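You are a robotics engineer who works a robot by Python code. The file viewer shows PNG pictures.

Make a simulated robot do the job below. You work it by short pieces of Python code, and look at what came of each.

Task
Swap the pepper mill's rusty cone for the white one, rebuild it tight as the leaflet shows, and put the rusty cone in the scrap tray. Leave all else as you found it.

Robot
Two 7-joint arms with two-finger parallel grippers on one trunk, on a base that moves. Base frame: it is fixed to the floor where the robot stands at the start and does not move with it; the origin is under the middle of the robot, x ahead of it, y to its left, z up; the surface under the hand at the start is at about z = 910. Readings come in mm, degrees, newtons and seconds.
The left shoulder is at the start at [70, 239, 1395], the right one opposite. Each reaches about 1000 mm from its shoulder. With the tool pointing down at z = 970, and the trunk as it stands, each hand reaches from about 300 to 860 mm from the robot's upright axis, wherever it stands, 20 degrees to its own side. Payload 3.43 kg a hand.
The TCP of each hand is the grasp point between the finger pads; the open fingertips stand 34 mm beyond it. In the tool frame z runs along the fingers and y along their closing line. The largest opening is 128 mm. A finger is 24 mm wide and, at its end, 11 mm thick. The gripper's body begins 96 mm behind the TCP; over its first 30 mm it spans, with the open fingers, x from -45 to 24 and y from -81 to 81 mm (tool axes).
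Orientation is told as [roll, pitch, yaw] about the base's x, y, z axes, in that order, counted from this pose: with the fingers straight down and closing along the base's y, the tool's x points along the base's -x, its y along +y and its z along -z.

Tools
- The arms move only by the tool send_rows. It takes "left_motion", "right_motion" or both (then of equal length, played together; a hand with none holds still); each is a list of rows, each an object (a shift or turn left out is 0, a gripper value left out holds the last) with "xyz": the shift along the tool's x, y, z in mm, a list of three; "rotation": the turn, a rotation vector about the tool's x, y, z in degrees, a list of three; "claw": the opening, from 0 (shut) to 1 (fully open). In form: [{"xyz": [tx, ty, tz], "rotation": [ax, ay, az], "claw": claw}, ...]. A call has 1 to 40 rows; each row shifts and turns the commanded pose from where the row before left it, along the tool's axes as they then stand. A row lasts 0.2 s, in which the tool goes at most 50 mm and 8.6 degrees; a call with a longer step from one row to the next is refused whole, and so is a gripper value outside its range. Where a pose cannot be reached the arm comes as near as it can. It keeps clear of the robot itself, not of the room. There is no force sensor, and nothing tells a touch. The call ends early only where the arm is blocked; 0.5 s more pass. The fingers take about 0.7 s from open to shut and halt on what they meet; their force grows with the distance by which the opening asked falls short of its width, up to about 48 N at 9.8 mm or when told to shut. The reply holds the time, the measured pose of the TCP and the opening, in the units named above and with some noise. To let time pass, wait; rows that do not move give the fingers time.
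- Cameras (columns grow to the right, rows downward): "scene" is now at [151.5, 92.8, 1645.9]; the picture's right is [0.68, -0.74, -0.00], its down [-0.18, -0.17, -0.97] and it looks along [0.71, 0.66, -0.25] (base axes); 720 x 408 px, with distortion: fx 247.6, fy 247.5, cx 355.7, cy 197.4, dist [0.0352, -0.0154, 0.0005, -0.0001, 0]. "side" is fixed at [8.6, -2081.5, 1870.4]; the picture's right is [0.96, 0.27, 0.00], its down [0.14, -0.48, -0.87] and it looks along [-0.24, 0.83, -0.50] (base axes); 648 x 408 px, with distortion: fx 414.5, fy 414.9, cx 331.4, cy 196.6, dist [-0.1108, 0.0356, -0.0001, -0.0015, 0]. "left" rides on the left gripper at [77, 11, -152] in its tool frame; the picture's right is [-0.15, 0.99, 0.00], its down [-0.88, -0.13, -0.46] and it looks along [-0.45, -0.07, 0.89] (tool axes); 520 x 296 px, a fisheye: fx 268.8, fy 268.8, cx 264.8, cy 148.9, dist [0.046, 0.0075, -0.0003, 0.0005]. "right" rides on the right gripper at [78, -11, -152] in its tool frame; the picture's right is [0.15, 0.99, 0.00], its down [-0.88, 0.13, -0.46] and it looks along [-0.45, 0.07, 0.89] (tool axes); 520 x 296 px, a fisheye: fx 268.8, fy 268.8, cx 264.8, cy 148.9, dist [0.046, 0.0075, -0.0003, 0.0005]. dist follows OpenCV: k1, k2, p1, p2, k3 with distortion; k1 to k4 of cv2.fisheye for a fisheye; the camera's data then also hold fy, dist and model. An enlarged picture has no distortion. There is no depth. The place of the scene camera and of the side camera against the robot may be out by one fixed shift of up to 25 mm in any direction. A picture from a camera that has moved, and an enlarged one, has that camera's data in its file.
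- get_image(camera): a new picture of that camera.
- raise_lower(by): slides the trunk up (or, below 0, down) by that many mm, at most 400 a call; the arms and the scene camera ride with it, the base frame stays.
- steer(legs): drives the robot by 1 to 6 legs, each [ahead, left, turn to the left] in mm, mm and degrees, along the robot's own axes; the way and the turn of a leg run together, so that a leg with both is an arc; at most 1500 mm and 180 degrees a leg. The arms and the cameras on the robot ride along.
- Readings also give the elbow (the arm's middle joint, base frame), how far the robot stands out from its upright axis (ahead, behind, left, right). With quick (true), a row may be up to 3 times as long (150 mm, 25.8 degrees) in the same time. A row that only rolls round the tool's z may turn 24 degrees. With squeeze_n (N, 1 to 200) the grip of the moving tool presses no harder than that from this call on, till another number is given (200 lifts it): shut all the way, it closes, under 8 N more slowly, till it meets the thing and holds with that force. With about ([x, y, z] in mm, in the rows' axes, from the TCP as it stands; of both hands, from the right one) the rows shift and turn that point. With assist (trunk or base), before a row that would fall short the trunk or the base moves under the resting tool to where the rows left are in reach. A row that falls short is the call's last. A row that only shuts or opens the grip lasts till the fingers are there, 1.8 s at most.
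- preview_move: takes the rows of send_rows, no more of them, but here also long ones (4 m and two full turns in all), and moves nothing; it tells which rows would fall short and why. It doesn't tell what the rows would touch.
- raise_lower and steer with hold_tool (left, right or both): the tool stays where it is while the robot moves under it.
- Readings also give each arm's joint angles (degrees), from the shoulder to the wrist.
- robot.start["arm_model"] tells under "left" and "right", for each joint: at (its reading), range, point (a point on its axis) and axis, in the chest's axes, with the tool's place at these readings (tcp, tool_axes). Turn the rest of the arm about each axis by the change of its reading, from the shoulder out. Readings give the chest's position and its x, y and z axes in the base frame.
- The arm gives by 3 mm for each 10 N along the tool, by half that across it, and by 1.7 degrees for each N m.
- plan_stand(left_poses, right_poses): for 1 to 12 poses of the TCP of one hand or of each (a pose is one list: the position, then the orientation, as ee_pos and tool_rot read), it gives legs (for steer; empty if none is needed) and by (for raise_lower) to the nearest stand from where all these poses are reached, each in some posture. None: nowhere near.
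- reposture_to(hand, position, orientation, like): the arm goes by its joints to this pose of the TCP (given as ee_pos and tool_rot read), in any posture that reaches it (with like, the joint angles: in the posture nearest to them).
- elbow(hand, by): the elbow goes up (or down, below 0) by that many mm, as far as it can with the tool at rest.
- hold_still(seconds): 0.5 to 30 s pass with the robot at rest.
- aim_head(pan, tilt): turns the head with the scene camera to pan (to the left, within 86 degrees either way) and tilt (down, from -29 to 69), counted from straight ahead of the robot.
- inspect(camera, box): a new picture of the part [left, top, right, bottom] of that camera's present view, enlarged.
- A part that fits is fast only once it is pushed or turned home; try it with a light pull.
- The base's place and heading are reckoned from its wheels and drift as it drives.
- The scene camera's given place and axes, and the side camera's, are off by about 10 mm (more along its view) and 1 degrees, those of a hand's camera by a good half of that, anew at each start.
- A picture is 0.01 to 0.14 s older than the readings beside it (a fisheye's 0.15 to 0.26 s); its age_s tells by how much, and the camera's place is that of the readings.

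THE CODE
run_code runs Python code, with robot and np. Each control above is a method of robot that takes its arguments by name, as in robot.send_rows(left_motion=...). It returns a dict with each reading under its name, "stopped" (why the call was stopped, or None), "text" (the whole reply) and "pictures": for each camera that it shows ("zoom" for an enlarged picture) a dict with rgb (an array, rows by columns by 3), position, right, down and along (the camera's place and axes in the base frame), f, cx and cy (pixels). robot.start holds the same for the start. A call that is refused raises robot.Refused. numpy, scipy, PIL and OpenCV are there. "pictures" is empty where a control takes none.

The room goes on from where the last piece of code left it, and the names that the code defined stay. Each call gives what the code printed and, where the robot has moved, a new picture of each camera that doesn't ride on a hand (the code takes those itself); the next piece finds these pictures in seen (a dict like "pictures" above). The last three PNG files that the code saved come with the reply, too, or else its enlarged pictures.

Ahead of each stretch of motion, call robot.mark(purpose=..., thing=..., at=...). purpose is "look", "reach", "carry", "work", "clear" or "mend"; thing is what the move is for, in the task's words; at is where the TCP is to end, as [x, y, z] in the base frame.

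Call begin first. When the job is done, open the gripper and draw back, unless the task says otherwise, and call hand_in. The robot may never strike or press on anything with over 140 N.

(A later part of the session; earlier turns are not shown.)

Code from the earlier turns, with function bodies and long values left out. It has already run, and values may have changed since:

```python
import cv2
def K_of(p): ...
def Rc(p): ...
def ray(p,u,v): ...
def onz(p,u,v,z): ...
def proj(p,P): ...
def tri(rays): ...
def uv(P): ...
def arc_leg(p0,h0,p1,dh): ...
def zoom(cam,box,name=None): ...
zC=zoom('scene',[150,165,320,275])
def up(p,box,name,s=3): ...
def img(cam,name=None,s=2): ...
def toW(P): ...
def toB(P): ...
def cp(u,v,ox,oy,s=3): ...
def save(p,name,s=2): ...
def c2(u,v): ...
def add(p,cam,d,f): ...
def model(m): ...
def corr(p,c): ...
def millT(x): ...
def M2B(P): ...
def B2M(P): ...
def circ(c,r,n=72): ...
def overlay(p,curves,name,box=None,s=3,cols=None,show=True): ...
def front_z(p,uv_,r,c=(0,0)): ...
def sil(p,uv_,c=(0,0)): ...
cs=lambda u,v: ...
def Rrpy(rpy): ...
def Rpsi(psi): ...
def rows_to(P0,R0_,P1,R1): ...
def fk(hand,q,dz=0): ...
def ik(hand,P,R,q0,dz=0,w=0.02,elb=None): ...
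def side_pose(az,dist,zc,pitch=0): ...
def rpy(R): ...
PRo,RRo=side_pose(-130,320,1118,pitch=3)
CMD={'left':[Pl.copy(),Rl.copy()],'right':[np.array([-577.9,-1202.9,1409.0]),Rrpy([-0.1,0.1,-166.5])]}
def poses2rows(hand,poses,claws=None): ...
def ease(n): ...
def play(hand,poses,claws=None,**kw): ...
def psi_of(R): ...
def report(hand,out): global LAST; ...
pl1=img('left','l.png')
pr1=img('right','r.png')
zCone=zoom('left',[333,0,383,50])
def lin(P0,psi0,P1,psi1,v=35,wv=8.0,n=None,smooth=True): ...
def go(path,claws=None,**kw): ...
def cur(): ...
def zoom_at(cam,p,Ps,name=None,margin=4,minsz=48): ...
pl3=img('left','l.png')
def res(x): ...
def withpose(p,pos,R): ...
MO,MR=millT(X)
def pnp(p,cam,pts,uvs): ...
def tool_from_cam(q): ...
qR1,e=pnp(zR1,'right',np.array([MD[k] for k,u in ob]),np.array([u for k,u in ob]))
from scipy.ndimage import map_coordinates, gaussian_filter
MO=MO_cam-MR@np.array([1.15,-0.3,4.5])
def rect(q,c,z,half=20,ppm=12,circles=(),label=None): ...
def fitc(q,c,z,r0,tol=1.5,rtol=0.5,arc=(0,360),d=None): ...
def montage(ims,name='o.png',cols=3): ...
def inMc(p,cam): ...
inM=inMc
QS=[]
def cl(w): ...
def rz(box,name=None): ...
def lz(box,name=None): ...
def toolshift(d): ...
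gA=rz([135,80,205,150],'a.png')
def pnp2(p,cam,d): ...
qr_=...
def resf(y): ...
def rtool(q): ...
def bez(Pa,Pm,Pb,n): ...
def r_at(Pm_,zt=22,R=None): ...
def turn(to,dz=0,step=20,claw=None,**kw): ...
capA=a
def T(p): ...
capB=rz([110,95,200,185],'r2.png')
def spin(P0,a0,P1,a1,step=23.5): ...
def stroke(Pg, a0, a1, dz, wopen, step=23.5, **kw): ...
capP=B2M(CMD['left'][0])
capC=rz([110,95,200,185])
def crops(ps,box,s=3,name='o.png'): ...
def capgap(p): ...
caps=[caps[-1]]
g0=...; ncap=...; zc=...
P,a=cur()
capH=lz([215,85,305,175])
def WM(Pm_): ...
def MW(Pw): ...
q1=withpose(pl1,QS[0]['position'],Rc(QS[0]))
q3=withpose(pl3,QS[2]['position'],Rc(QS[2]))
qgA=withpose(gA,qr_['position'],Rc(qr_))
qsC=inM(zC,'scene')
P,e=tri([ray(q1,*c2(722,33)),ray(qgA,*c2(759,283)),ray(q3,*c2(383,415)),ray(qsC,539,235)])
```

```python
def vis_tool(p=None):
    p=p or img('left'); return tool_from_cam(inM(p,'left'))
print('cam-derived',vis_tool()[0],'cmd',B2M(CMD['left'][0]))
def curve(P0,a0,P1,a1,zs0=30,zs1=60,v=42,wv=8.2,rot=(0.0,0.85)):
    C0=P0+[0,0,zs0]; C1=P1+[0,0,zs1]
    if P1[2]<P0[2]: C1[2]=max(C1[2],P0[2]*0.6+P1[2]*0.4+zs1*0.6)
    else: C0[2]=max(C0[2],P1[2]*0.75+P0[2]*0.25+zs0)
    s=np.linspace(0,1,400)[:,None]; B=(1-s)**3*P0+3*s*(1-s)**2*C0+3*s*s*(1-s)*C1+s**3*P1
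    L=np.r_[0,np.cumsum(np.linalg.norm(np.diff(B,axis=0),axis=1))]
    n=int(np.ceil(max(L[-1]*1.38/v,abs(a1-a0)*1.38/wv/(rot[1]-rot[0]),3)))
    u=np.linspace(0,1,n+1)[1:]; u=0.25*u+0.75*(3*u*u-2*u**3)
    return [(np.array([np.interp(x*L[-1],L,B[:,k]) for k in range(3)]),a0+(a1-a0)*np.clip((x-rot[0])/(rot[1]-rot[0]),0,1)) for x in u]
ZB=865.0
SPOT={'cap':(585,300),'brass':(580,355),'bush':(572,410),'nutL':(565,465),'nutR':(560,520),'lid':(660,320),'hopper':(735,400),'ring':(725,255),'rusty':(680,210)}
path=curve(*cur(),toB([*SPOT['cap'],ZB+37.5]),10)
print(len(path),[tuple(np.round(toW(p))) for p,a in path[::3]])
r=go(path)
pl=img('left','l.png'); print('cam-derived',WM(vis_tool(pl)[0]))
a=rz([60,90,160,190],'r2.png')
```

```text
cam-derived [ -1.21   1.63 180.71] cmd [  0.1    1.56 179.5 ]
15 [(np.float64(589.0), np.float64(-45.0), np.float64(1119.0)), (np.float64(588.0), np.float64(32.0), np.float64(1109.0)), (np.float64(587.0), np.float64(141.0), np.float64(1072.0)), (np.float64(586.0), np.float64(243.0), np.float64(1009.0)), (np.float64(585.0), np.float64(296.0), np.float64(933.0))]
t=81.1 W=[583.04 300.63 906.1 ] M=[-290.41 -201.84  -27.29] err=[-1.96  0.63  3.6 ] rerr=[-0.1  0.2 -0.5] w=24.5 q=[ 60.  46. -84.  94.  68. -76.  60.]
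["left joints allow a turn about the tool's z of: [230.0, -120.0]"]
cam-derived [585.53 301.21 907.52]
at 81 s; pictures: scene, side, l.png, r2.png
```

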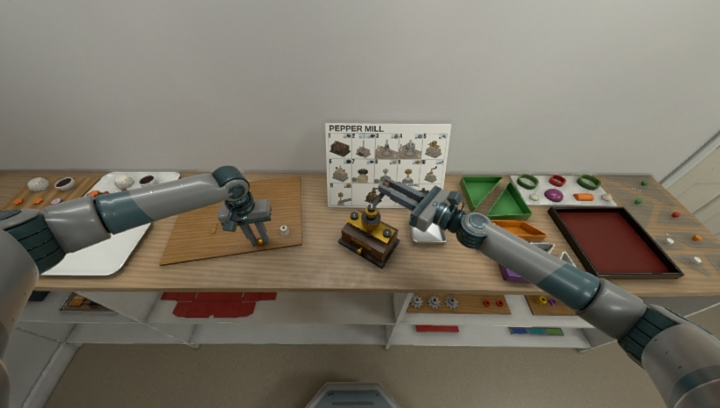

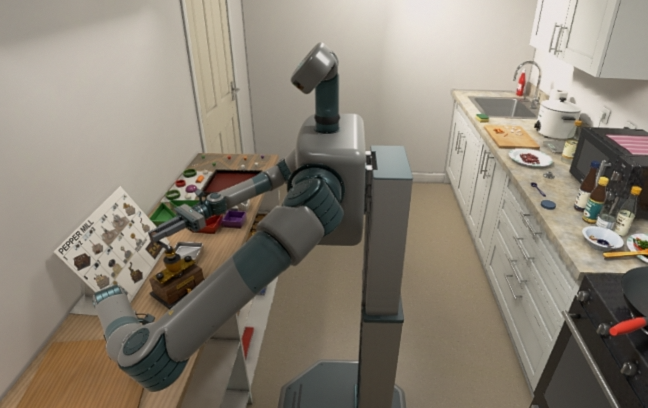

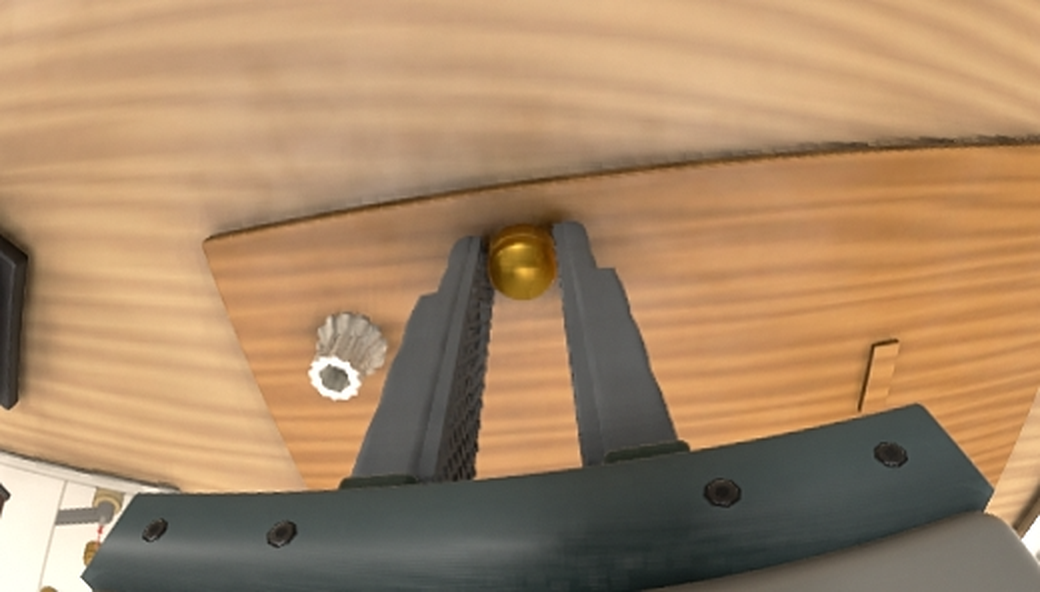

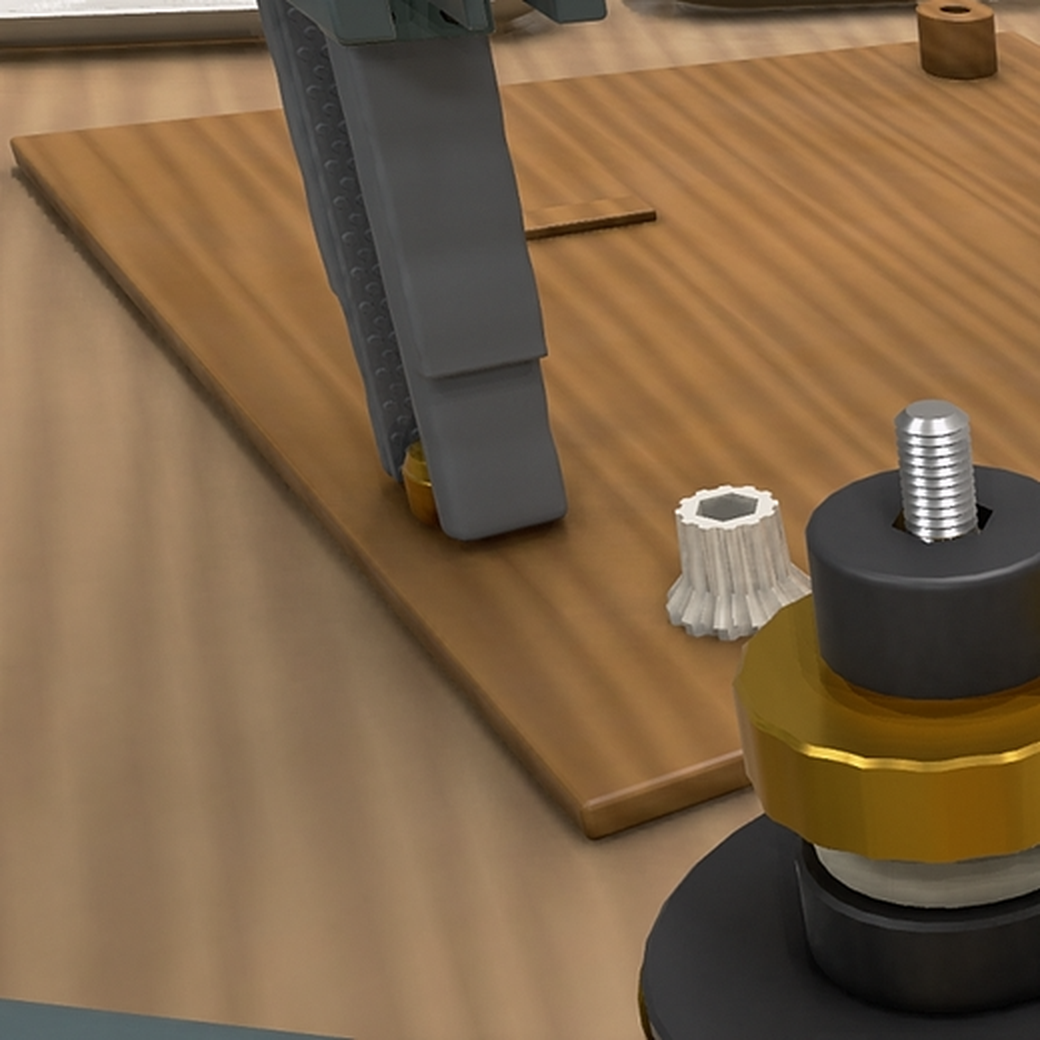

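```python
zc1=lz([90,105,210,215],'a.png'); zc2=lz([405,150,470,215],'b.png')
qb=inM(pl,'left')
P,e=tri([ray(q1,*c2(628,32)),ray(q3,*c2(447,362)),ray(qb,*c2(203,243))]); print('corner',WM(P),e)
P,e=tri([ray(q1,*c2(722,33)),ray(qgA,*c2(759,283)),ray(q3,*c2(383,415)),ray(qb,*c2(335,378))]); print('cone top',WM(P),e)
print(LAST['text'])
```

```text
corner [580.71 166.88 865.31] [np.float64(2.221005308663109), np.float64(0.8876855027545283), np.float64(1.4716265637607395)]
cone top [624.58 229.92 894.7 ] [np.float64(0.9336004596801218), np.float64(1.017450189514782), np.float64(1.4277734106192943), np.float64(1.2327707921542448)]
time: 81.1
left_ee_pos: [-728.3, -1523.0, 906.1]
left_tool_rot: [0.1, 0.2, -155.9]
left_gripper_width: 24.5
left_joint angles: [60.2, 46.1, -84.3, 94.3, 68.0, -76.1, 60.4]
left_elbow: [-447.5, -1688.4, 1240.0]
right_ee_pos: [-882.7, -1134.4, 1063.2]
right_tool_rot: [-3.4, 86.9, 60.2]
right_gripper_width: 21.8
right_joint angles: [27.1, 44.4, -51.9, 104.1, 134.6, -4.2, 93.3]
right_elbow: [-582.3, -646.4, 1116.3]
left joints allow a turn about the tool's z of: [230.0, -120.0]
trunk travel left (down, up): [-875.0, 65.0]
robot x, y, heading: [-232.3, -1093.7, -166.4]
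stands out: [681.0, 299.0, 602.0, 608.0]
chest position: [-236.0, -1097.4, 1394.5]
chest axes: [[-0.972, -0.235, -0.0031], [0.235, -0.972, 0.0002], [-0.003, -0.0005, 1.0]]
head pan, tilt: [-0.1, 48.1]
at 81 s; pictures: a.png, b.png
```

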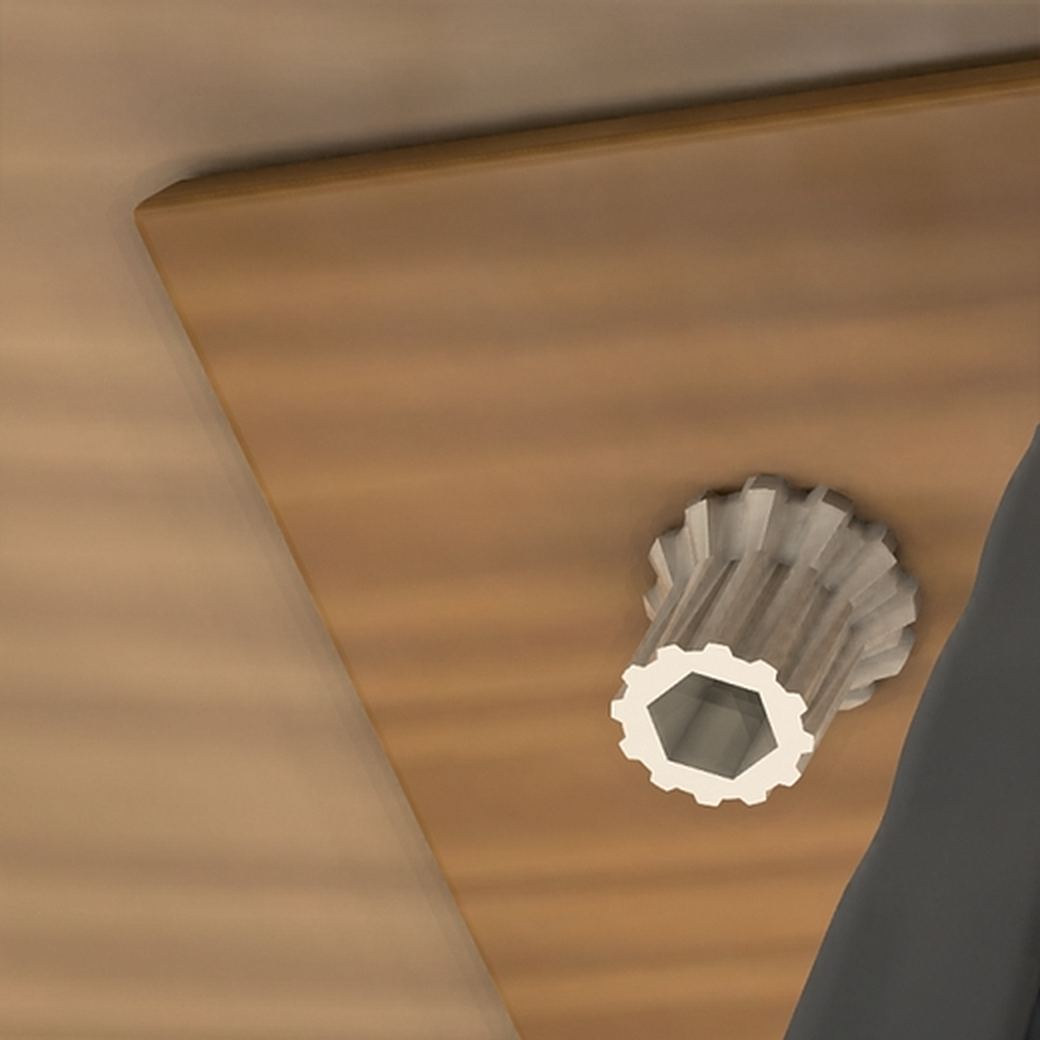

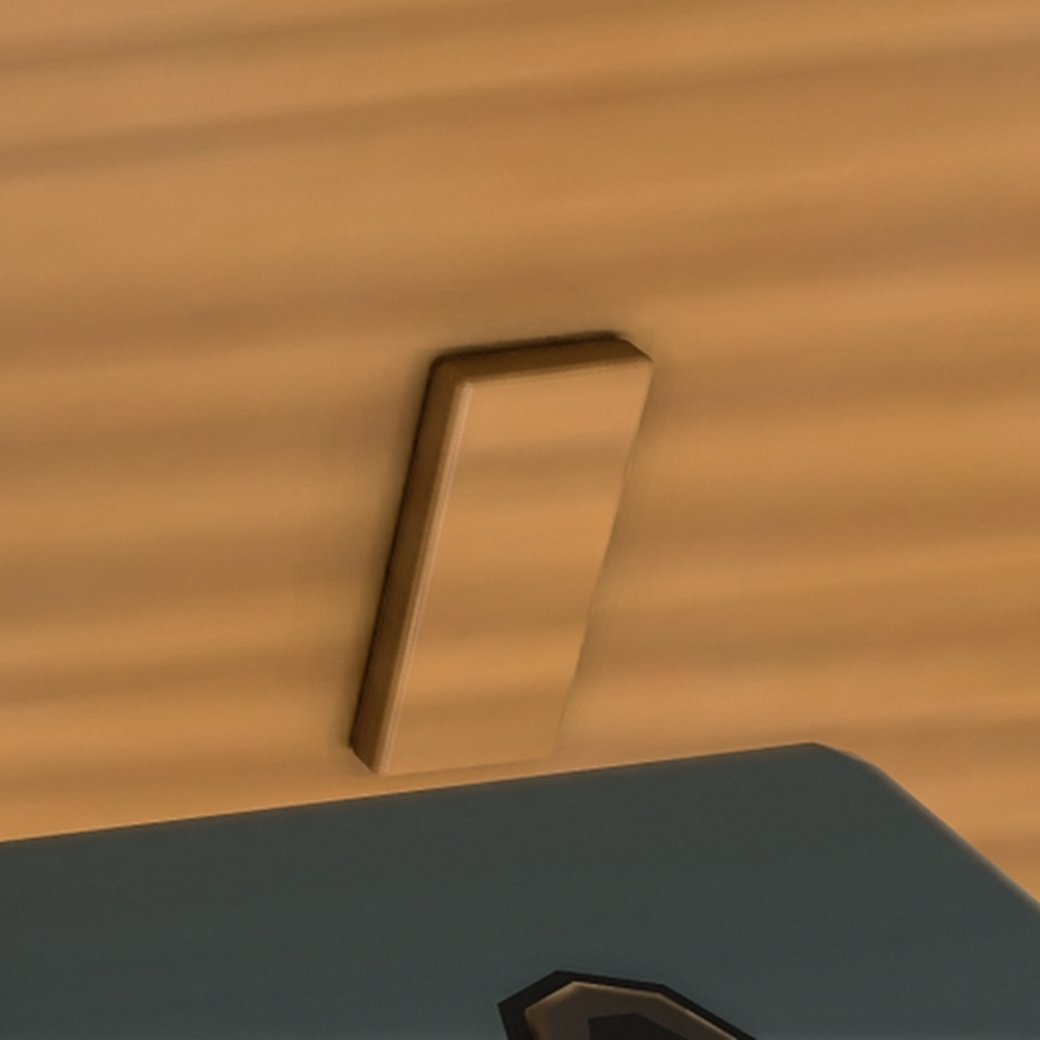

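```python
P,a=cur(); r=go([(P+[0,0,-2],a),(P+[0,0,-4],a)])
zc3=lz([90,105,210,215]); capH2=lz([215,85,305,175])
print('cap in hand',fitc(T(capH2),(0,0),25,12.7,tol=2.5,rtol=0.2))
def tmatch(pa,pb,box,rad=40):
    A=cv2.cvtColor(pa['rgb'],cv2.COLOR_RGB2GRAY).astype(np.float32); B=cv2.cvtColor(pb['rgb'],cv2.COLOR_RGB2GRAY).astype(np.float32)
    x0,y0,x1,y1=box; xa,ya=max(0,x0-rad),max(0,y0-rad)
    m=cv2.matchTemplate(B[ya:y1+rad,xa:x1+rad],A[y0:y1,x0:x1],cv2.TM_CCOEFF_NORMED); _,v,_,(i,j)=cv2.minMaxLoc(m)
    def sub(a,b,c): return 0.5*(a-c)/(a-2*b+c) if a-2*b+c!=0 else 0
    di=sub(*m[j,i-1:i+2]) if 0<i<m.shape[1]-1 else 0; dj=sub(*m[j-1:j+2,i]) if 0<j<m.shape[0]-1 else 0
    return np.array([i+di+xa-x0,j+dj+ya-y0]),v
d,v=tmatch(zc1,zc3,(305,320,410,405)); print(d,v)
Pc=onz(T(zc1),356,362,12)
print(proj(T(zc1),[Pc,Pc-[0,0,4]])); print(WM(vis_tool()[0]))
```

```text
t=81.6 W=[583.02 300.54 906.1 ] M=[-290.31 -201.81  -27.29] err=[-1.98  0.54  7.6 ] rerr=[-0.2  0.2 -0.6] w=24.5 q=[ 60.  46. -84.  94.  68. -76.  60.]
["left joints allow a turn about the tool's z of: [230.0, -120.0]"]
cap in hand [ 0.41 -0.07 12.53]
[ 0.03 -0.25] 0.9933351278305054
[[356.   362.  ]
 [349.46 373.71]]
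[585.55 301.19 907.51]
at 82 s; pictures: scene, side, 127_zoom.png, 128_zoom.png
```

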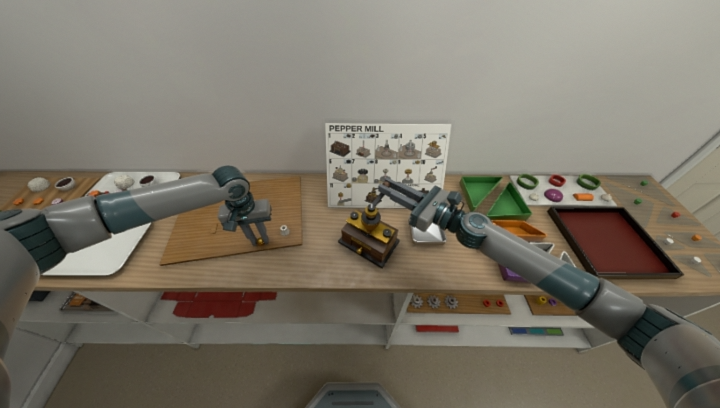

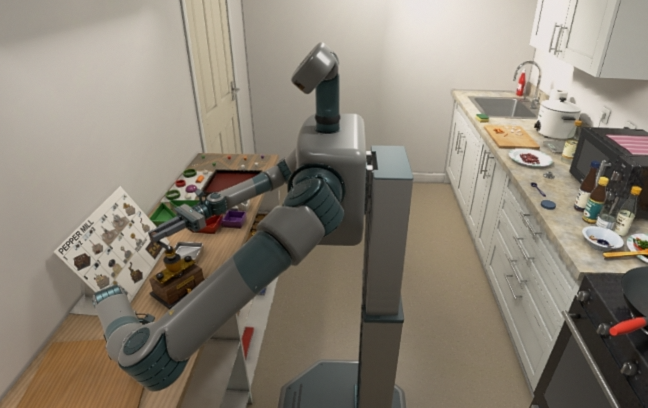

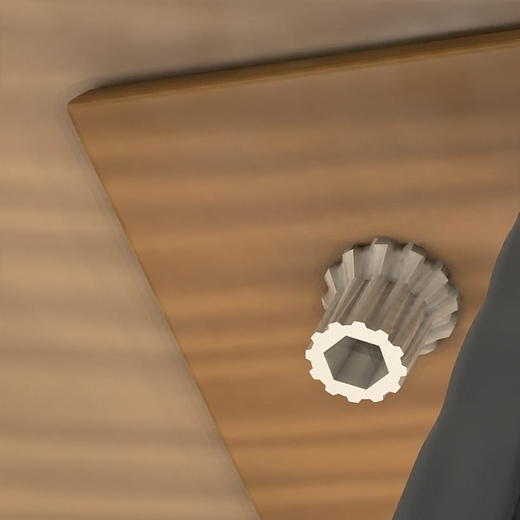

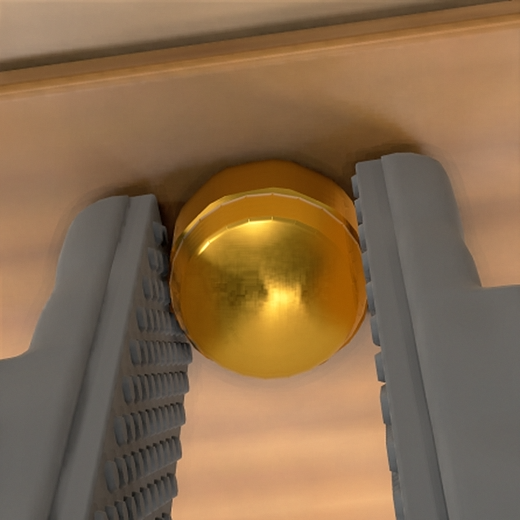

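```python
ZB=868.5
robot.mark(purpose="clear",thing="pepper mill's cap nut",at=list(map(float,toB([585,300,950]))))
P,a=cur(); P1=P+[0,0,6]
r=go([(P1,a),(P1,a)],[None,cl(38)])
capRest=lz([215,85,305,175]); print(fitc(T(capRest),(0,0),25,12.7,tol=2.5,rtol=0.2))
robot.mark(purpose="reach",thing="pepper mill's brass nut",at=list(map(float,M2B([0,0,123]))))
def curve(P0,a0,P1,a1,h0=60,h1=None,v=44,wv=8.2,rot=(0.05,0.9),v0=12,v1=12):
    # rise v0 straight up, arc over with both handles at height h, come straight down the last v1
    top=h0; A=P0+[0,0,v0]; B_=P1+[0,0,v1]
    C0=np.r_[A[:2],max(top,A[2]+10)]; C1=np.r_[B_[:2],max(top if h1 is None else h1,B_[2]+10)]
    s=np.linspace(0,1,400)[:,None]; B=(1-s)**3*A+3*s*(1-s)**2*C0+3*s*s*(1-s)*C1+s**3*B_
    B=np.r_[[P0],B,[P1]]
    L=np.r_[0,np.cumsum(np.linalg.norm(np.diff(B,axis=0),axis=1)+1e-9)]
    n=int(np.ceil(max(L[-1]*1.42/v,abs(a1-a0)*1.42/wv/(rot[1]-rot[0]),3)))
    u=np.linspace(0,1,n+1)[1:]; u=0.18*u+0.82*(3*u*u-2*u**3)
    return [(np.array([np.interp(x*L[-1],L,B[:,k]) for k in range(3)]),a0+(a1-a0)*np.clip((x-rot[0])/(rot[1]-rot[0]),0,1)) for x in u]
path=curve(*cur(),M2B([0,1,172]),-62,h0=1130,h1=1170,v1=5)
print([tuple(int(v) for v in np.round(toW(p))) for p,a in path])
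r=go(path,list(np.linspace(cl(38),cl(47),len(path))))
pl=img('left'); zb=lz([175,10,345,180],'l.png'); print('cam-derived',vis_tool(pl)[0])
```

```text
t=83.1 W=[585.03 300.77 905.1 ] M=[-291.63 -200.27  -28.29] err=[0.03 0.77 0.6 ] rerr=[-0.2  0.2 -0.1] w=38.3 q=[ 60.  46. -84.  94.  68. -76.  60.]
["left joints allow a turn about the tool's z of: [230.0, -120.0]"]
[ 0.56 -0.05 12.88]
[(585, 300, 915), (585, 299, 933), (585, 295, 958), (585, 285, 988), (585, 267, 1019), (586, 241, 1049), (586, 208, 1075), (586, 171, 1096), (587, 131, 1113), (587, 91, 1125), (588, 52, 1132), (588, 16, 1135), (589, -15, 1134), (589, -39, 1127), (589, -53, 1115), (589, -54, 1105)]
t=87.6 W=[ 589.59  -53.33 1106.9 ] M=[ -0.46   1.29 173.51] err=[0.49 0.22 1.51] rerr=[0.1 0.2 0.1] w=46.6 q=[ 81.   8. -85.  89.  81. -94.  18.]
["left joints allow a turn about the tool's z of: [190.0, -160.0]"]
cam-derived [ -0.48   2.84 173.06]
at 88 s; pictures: scene, side, l.png
```

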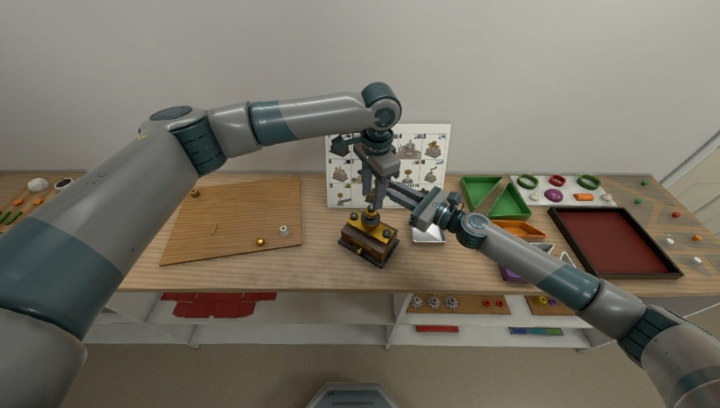

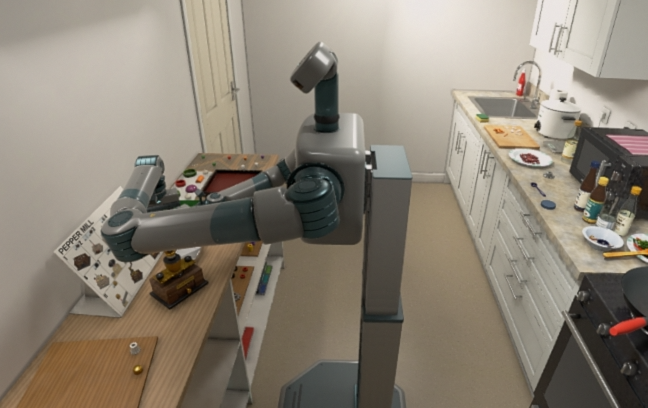

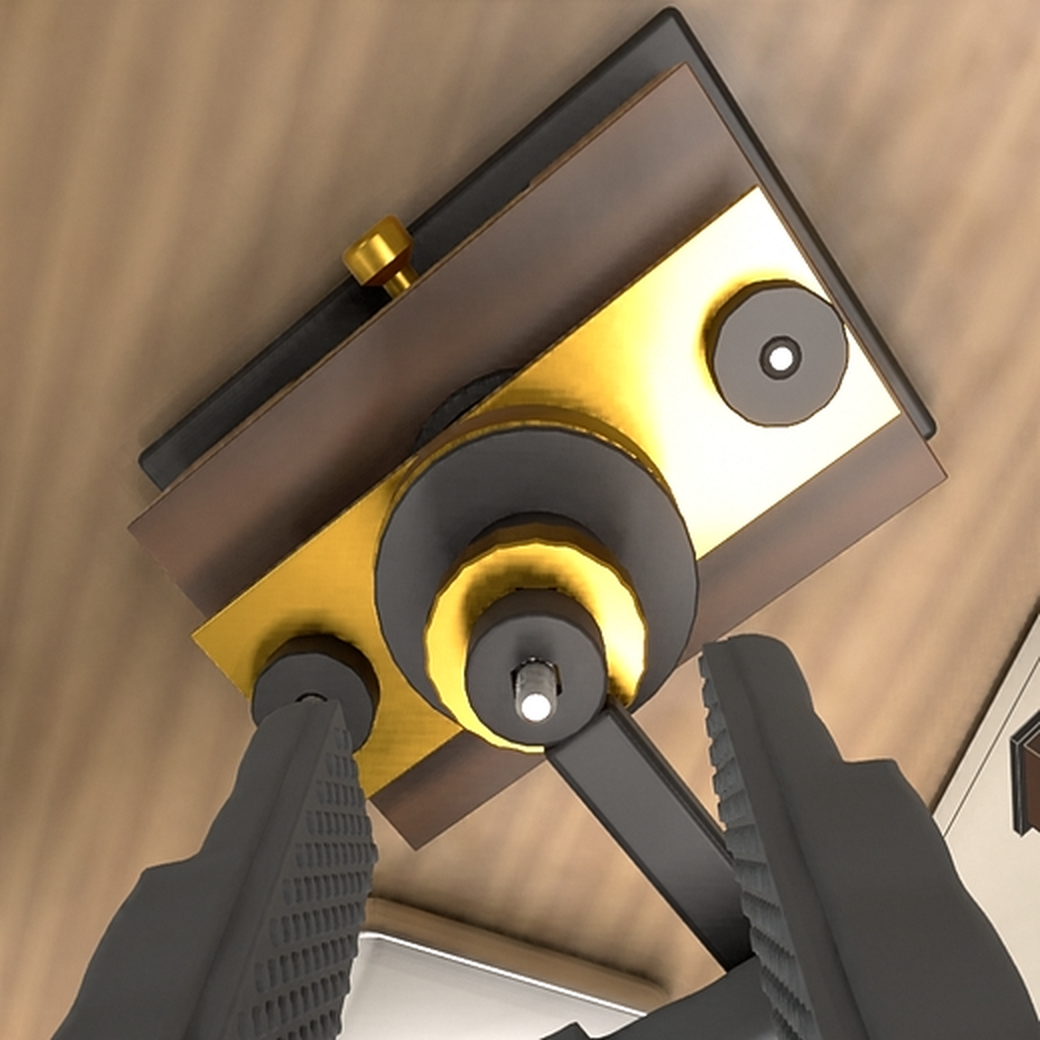

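```python
qb,e=pnp2(zb,'left',dict(studL=(781,358),plFR=(192,636),plBL=(901,414),plFL=(757,186),boxBL=(948,476),boxFL=(685,63),boxFR=(127,529),boxBR=(416,850)))
P,R=tool_from_cam(qb); print(e,P,rpy(R),rpy(MR.T@CMD['left'][1]))
f1=fitc(qb,(0,1),95.5,17.5,tol=2); f2=fitc(qb,(0,1),109.5,10.6,tol=2); f3=fitc(qb,(0,1),121,2.0,tol=2,rtol=.4); print(f1,f2,f3)
zh=lz([235,85,290,140]); qh=withpose(zh,qb['position'],Rc(qb))
montage([rect(qb,(0,0),95.5,24,12,[f1]),rect(qh,(0,0),109.5,12,24,[f2])])
print(onz(qb,*c2(547,753),109),onz(qb,*c2(724,968),109))
```

```text
0.2973605352291315 [  0.06   1.23 172.96] [-0.31 -0.07 61.74] [ 0.    0.   61.95]
[ 0.34  1.41 17.45] [ 0.66  1.36 10.54] [0.24 1.38 2.03]
[  6.28  12.12 109.  ] [  6.29  61.32 109.  ]
at 88 s; pictures: o.png
```

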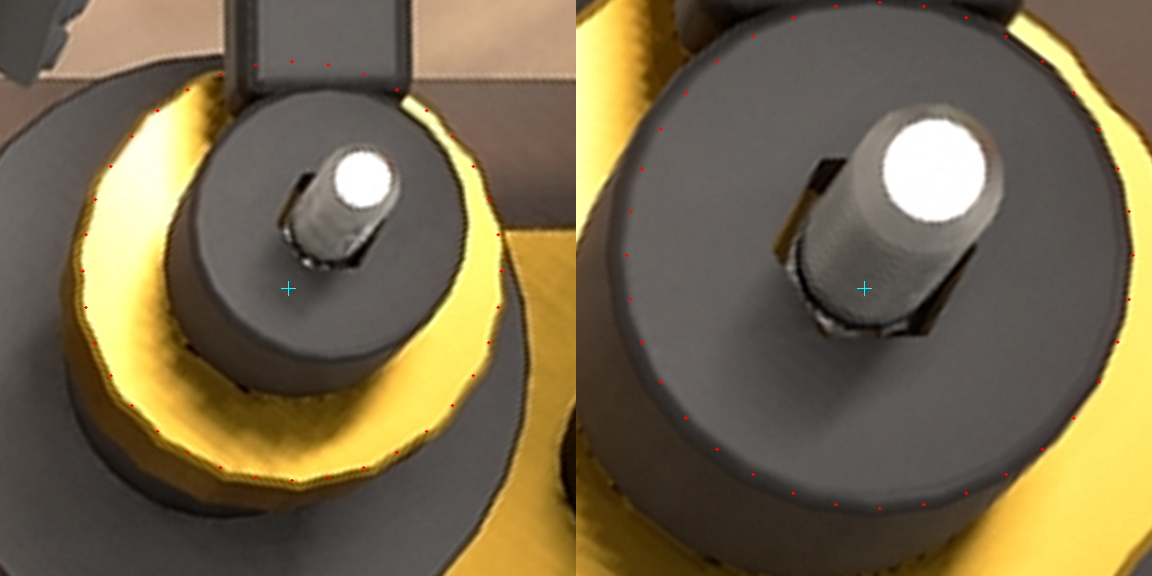

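```python
Pn=M2B([0.3,1.2,120.8])
path=lin(*cur(),Pn,-64,v=16); r=go(path)
nA=rz([110,105,200,195])
robot.mark(purpose="work",thing="pepper mill's brass nut",at=list(map(float,Pn)))
r=go([(Pn,-64)],[0]); 
nG=lz([200,65,320,185]); 
r=turn(-5,step=10,dz=0.2)
nB=rz([110,105,200,195]); nH=lz([200,65,320,185])
montage([nA['rgb'],nB['rgb'],nG['rgb'],nH['rgb']],cols=2)
```

```text
t=89.0 W=[ 588.32  -52.62 1055.5 ] M=[ -0.34  -0.16 122.11] err=[-0.77  1.29  1.31] rerr=[0.1 0.  0.1] w=46.6 q=[ 77.   8. -87.  88.  77. -90.  15.]
["left joints allow a turn about the tool's z of: [180.0, -170.0]"]
t=89.5 W=[ 589.35  -53.89 1056.1 ] M=[  0.14   1.4  122.71] err=[0.26 0.02 1.91] rerr=[0.1 0.  0.1] w=32.6 q=[ 77.   8. -87.  88.  77. -90.  15.]
["left joints allow a turn about the tool's z of: [180.0, -170.0]"]
t=91.2 W=[ 589.52  -54.04 1056.4 ] M=[  0.17   1.63 123.01] err=[ 0.43 -0.13  2.01] rerr=[-0.3  0.2  0. ] w=32.6 q=[ 74.   8. -82.  87.  74. -94.  73.]
["left joints allow a turn about the tool's z of: [240.0, -110.0]"]
at 91 s; pictures: scene, side, o.png
```

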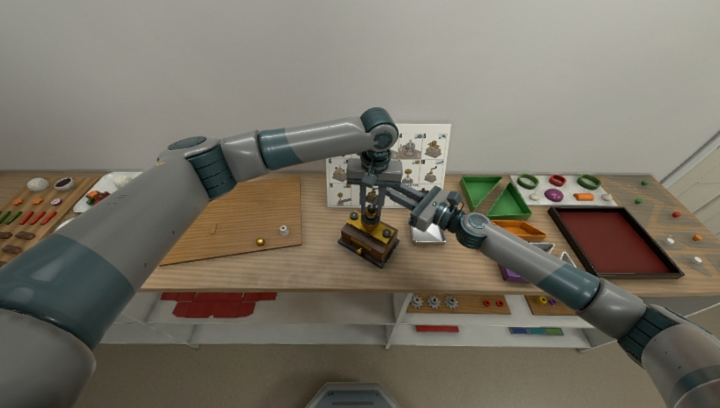

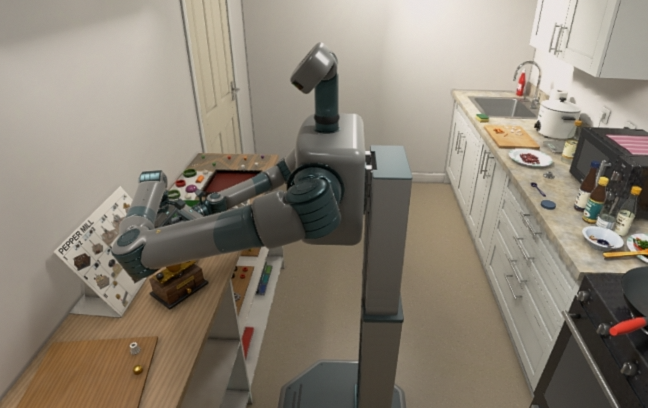

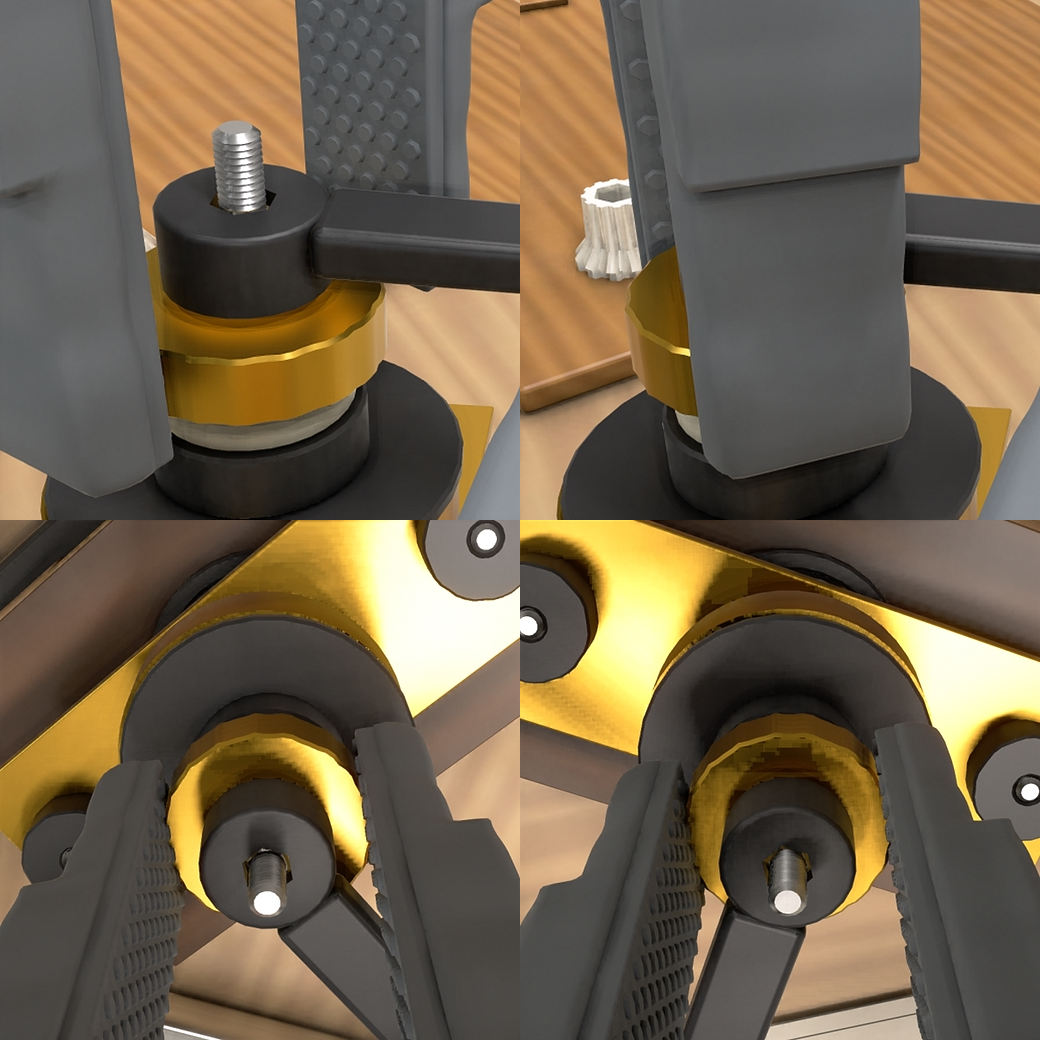

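```python
qz=inM(zc2,'left'); zbM=ZB+1.4-MO[2]
pb=onz(qz,*c2(432,360),zbM); print('rest foot',WM(pb))
for h in (2,3,4,5): print(h,WM(onz(qz,*c2(459,381),zbM+h)))
cs_=[WM(onz(qz,*c2(*u),zbM+3.5)) for u in [(459,381),(654,360),(376,775),(552,760)]]; print(np.array(cs_)); RESTC=np.mean(cs_,0); d=cs_[2]-cs_[0]; print(RESTC,np.degrees(np.arctan2(d[1],d[0])))
robot.mark(purpose="reach",thing="pepper mill's crank",at=list(map(float,M2B([0.3,26,135]))))
P,a=cur(); Pc=M2B([0.0,26.3,133.6]); psc=-33.95
Pu=P+[0,0,13]
path=[(P,a),(P+[0,0,5],a-7),(Pu,a-15),(Pu*0.7+Pc*0.3,a-23),(Pu*0.25+Pc*0.75,psc),(Pc,psc)]
r=go(path,[cl(42),None,None,None,cl(34),cl(26)])
ck=lz([180,20,340,180],'l.png'); a=rz([110,95,230,215],'r2.png')
```

```text
rest foot [623.05 463.76 869.9 ]
2 [623.71 464.82 871.9 ]
3 [623.09 463.92 872.9 ]
4 [622.47 463.02 873.9 ]
5 [621.85 462.13 874.9 ]
[[622.78 463.47 873.4 ]
 [620.56 478.05 873.4 ]
 [661.73 470.4  873.4 ]
 [659.86 484.76 873.4 ]]
[641.23 474.17 873.4 ] 10.085860180875532
t=93.2 W=[ 611.12  -65.54 1067.5 ] M=[ -2.36  25.97 134.11] err=[1.04 2.14 0.51] rerr=[-0.3   0.1   0.05] w=26.2 q=[ 77.   6. -84.  82.  76. -92.  41.]
["left joints allow a turn about the tool's z of: [210.0, -140.0]"]
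at 93 s; pictures: scene, side, l.png, r2.png
```

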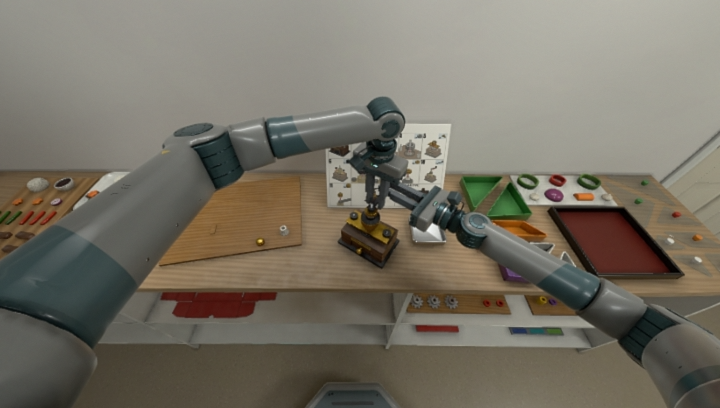

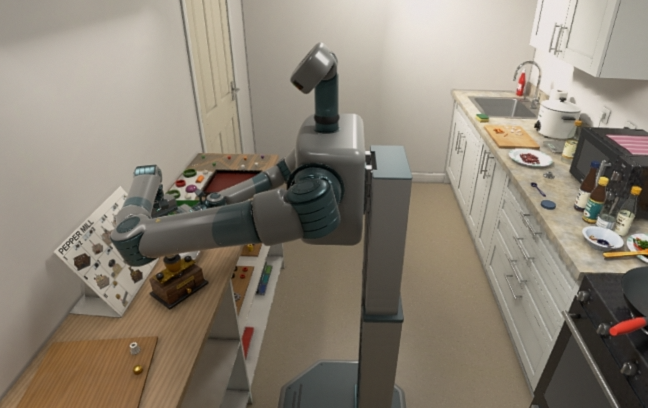

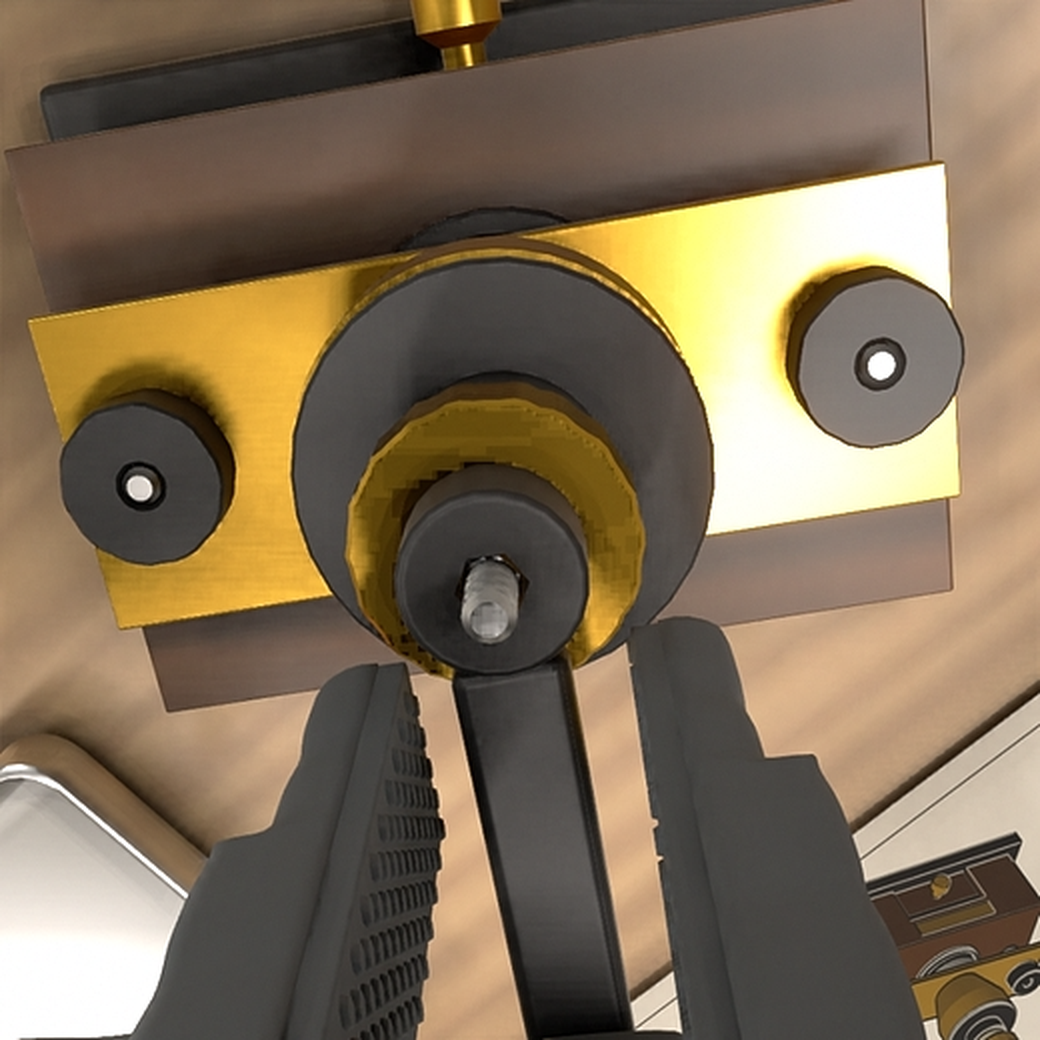

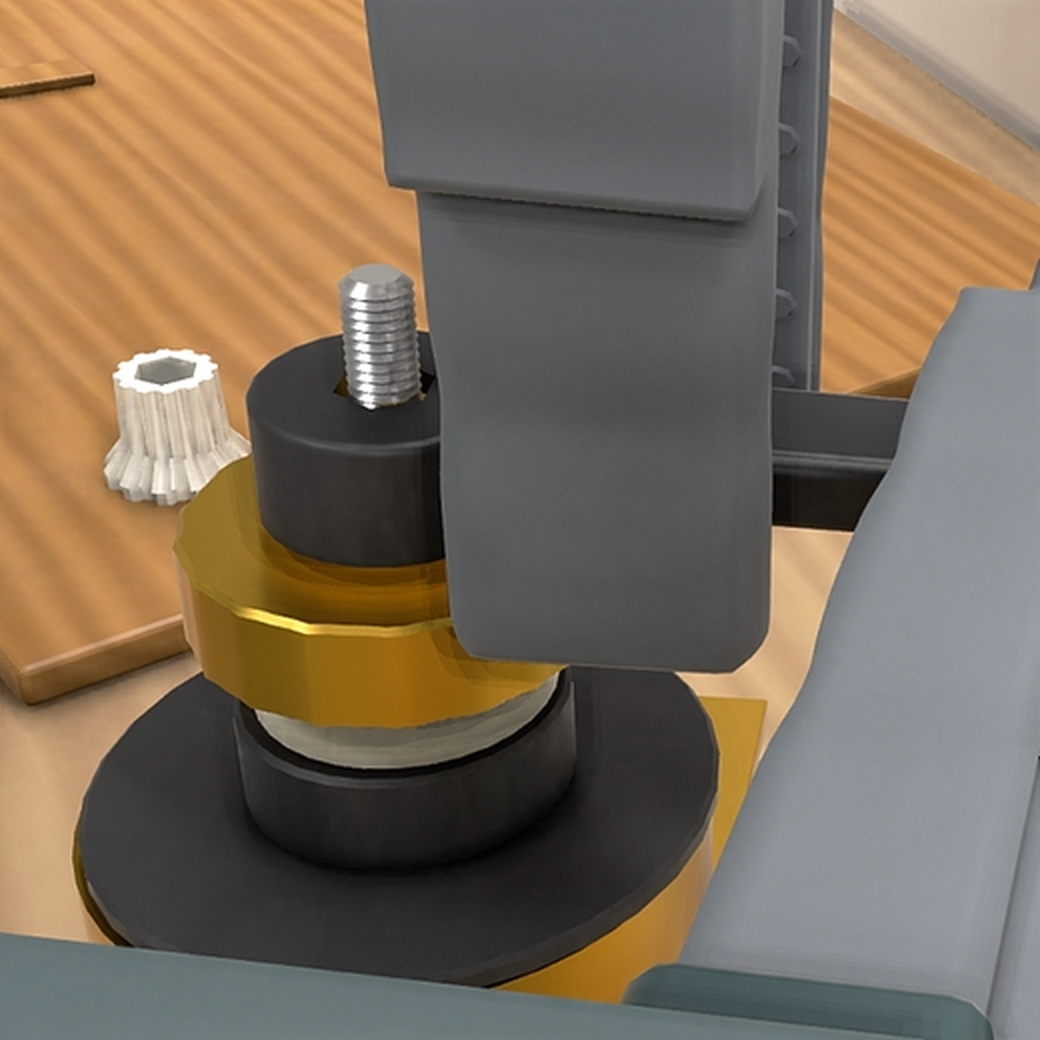

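```python
print('hub in tool',fitc(T(ck),(26,0),24.5,10.55,tol=2.5,rtol=.2))
P,a=cur(); r=go([(P,a)],[0])
robot.mark(purpose="clear",thing="pepper mill's crank",at=list(map(float,PRo)))
Pa=CMD['right'][0]; ps=[Pa]+bez(Pa,M2B([150,68,133]),PRo,9)
r=play('right',[(p,RRo) for p in ps],[cl(44),None,None,None]+list(np.linspace(0.5,1,6)))
ckG=lz([200,60,320,180]); print('hub in tool',fitc(T(ckG),(26,0),24.5,10.55,tol=2.5,rtol=.2))
side0_=rz([225,25,345,145])
robot.mark(purpose="carry",thing="pepper mill's crank",at=list(map(float,toB([650,420,905]))))
r=go(lin(P,a,P+[0,0,32],a,n=6))
side1_=rz([225,25,345,145]); ckH=lz([200,60,320,180]); print('hub in tool',fitc(T(ckH),(26,0),24.5,10.55,tol=2.5,rtol=.2))
montage([side0_['rgb'],side1_['rgb'],ckG['rgb'],ckH['rgb']],cols=2)
shS=rz([238,35,288,85],'r2.png')
```

```text
hub in tool [25.92 -0.35 10.32]
t=93.8 W=[ 610.91  -66.   1067.4 ] M=[ -1.85  26.05 134.01] err=[0.83 1.68 0.41] rerr=[0.   0.   0.05] w=13.0 q=[ 77.   6. -84.  82.  76. -92.  42.]
["left joints allow a turn about the tool's z of: [210.0, -140.0]"]
t=96.6 W=[ 482.7  -190.65 1031.2 ] M=[173.15 -10.68  97.81] err=[ 0.34  0.84 -0.95] rerr=[-0.2   0.   -0.07] w=128.1 q=[-10.  49. -24. 118. 139. -14.  78.]
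["right joints allow a turn about the tool's z of: [110.0, -280.0]"]
hub in tool [23.8  -0.78 10.63]
t=98.3 W=[ 609.94  -66.59 1100.8 ] M=[ -0.83  25.58 167.41] err=[-0.14  1.09  1.81] rerr=[-0.    0.1   0.05] w=13.0 q=[ 79.   6. -83.  83.  78. -95.  42.]
["left joints allow a turn about the tool's z of: [210.0, -140.0]"]
hub in tool [23.86 -0.77 10.59]
at 98 s; pictures: scene, side, o.png, r2.png
```

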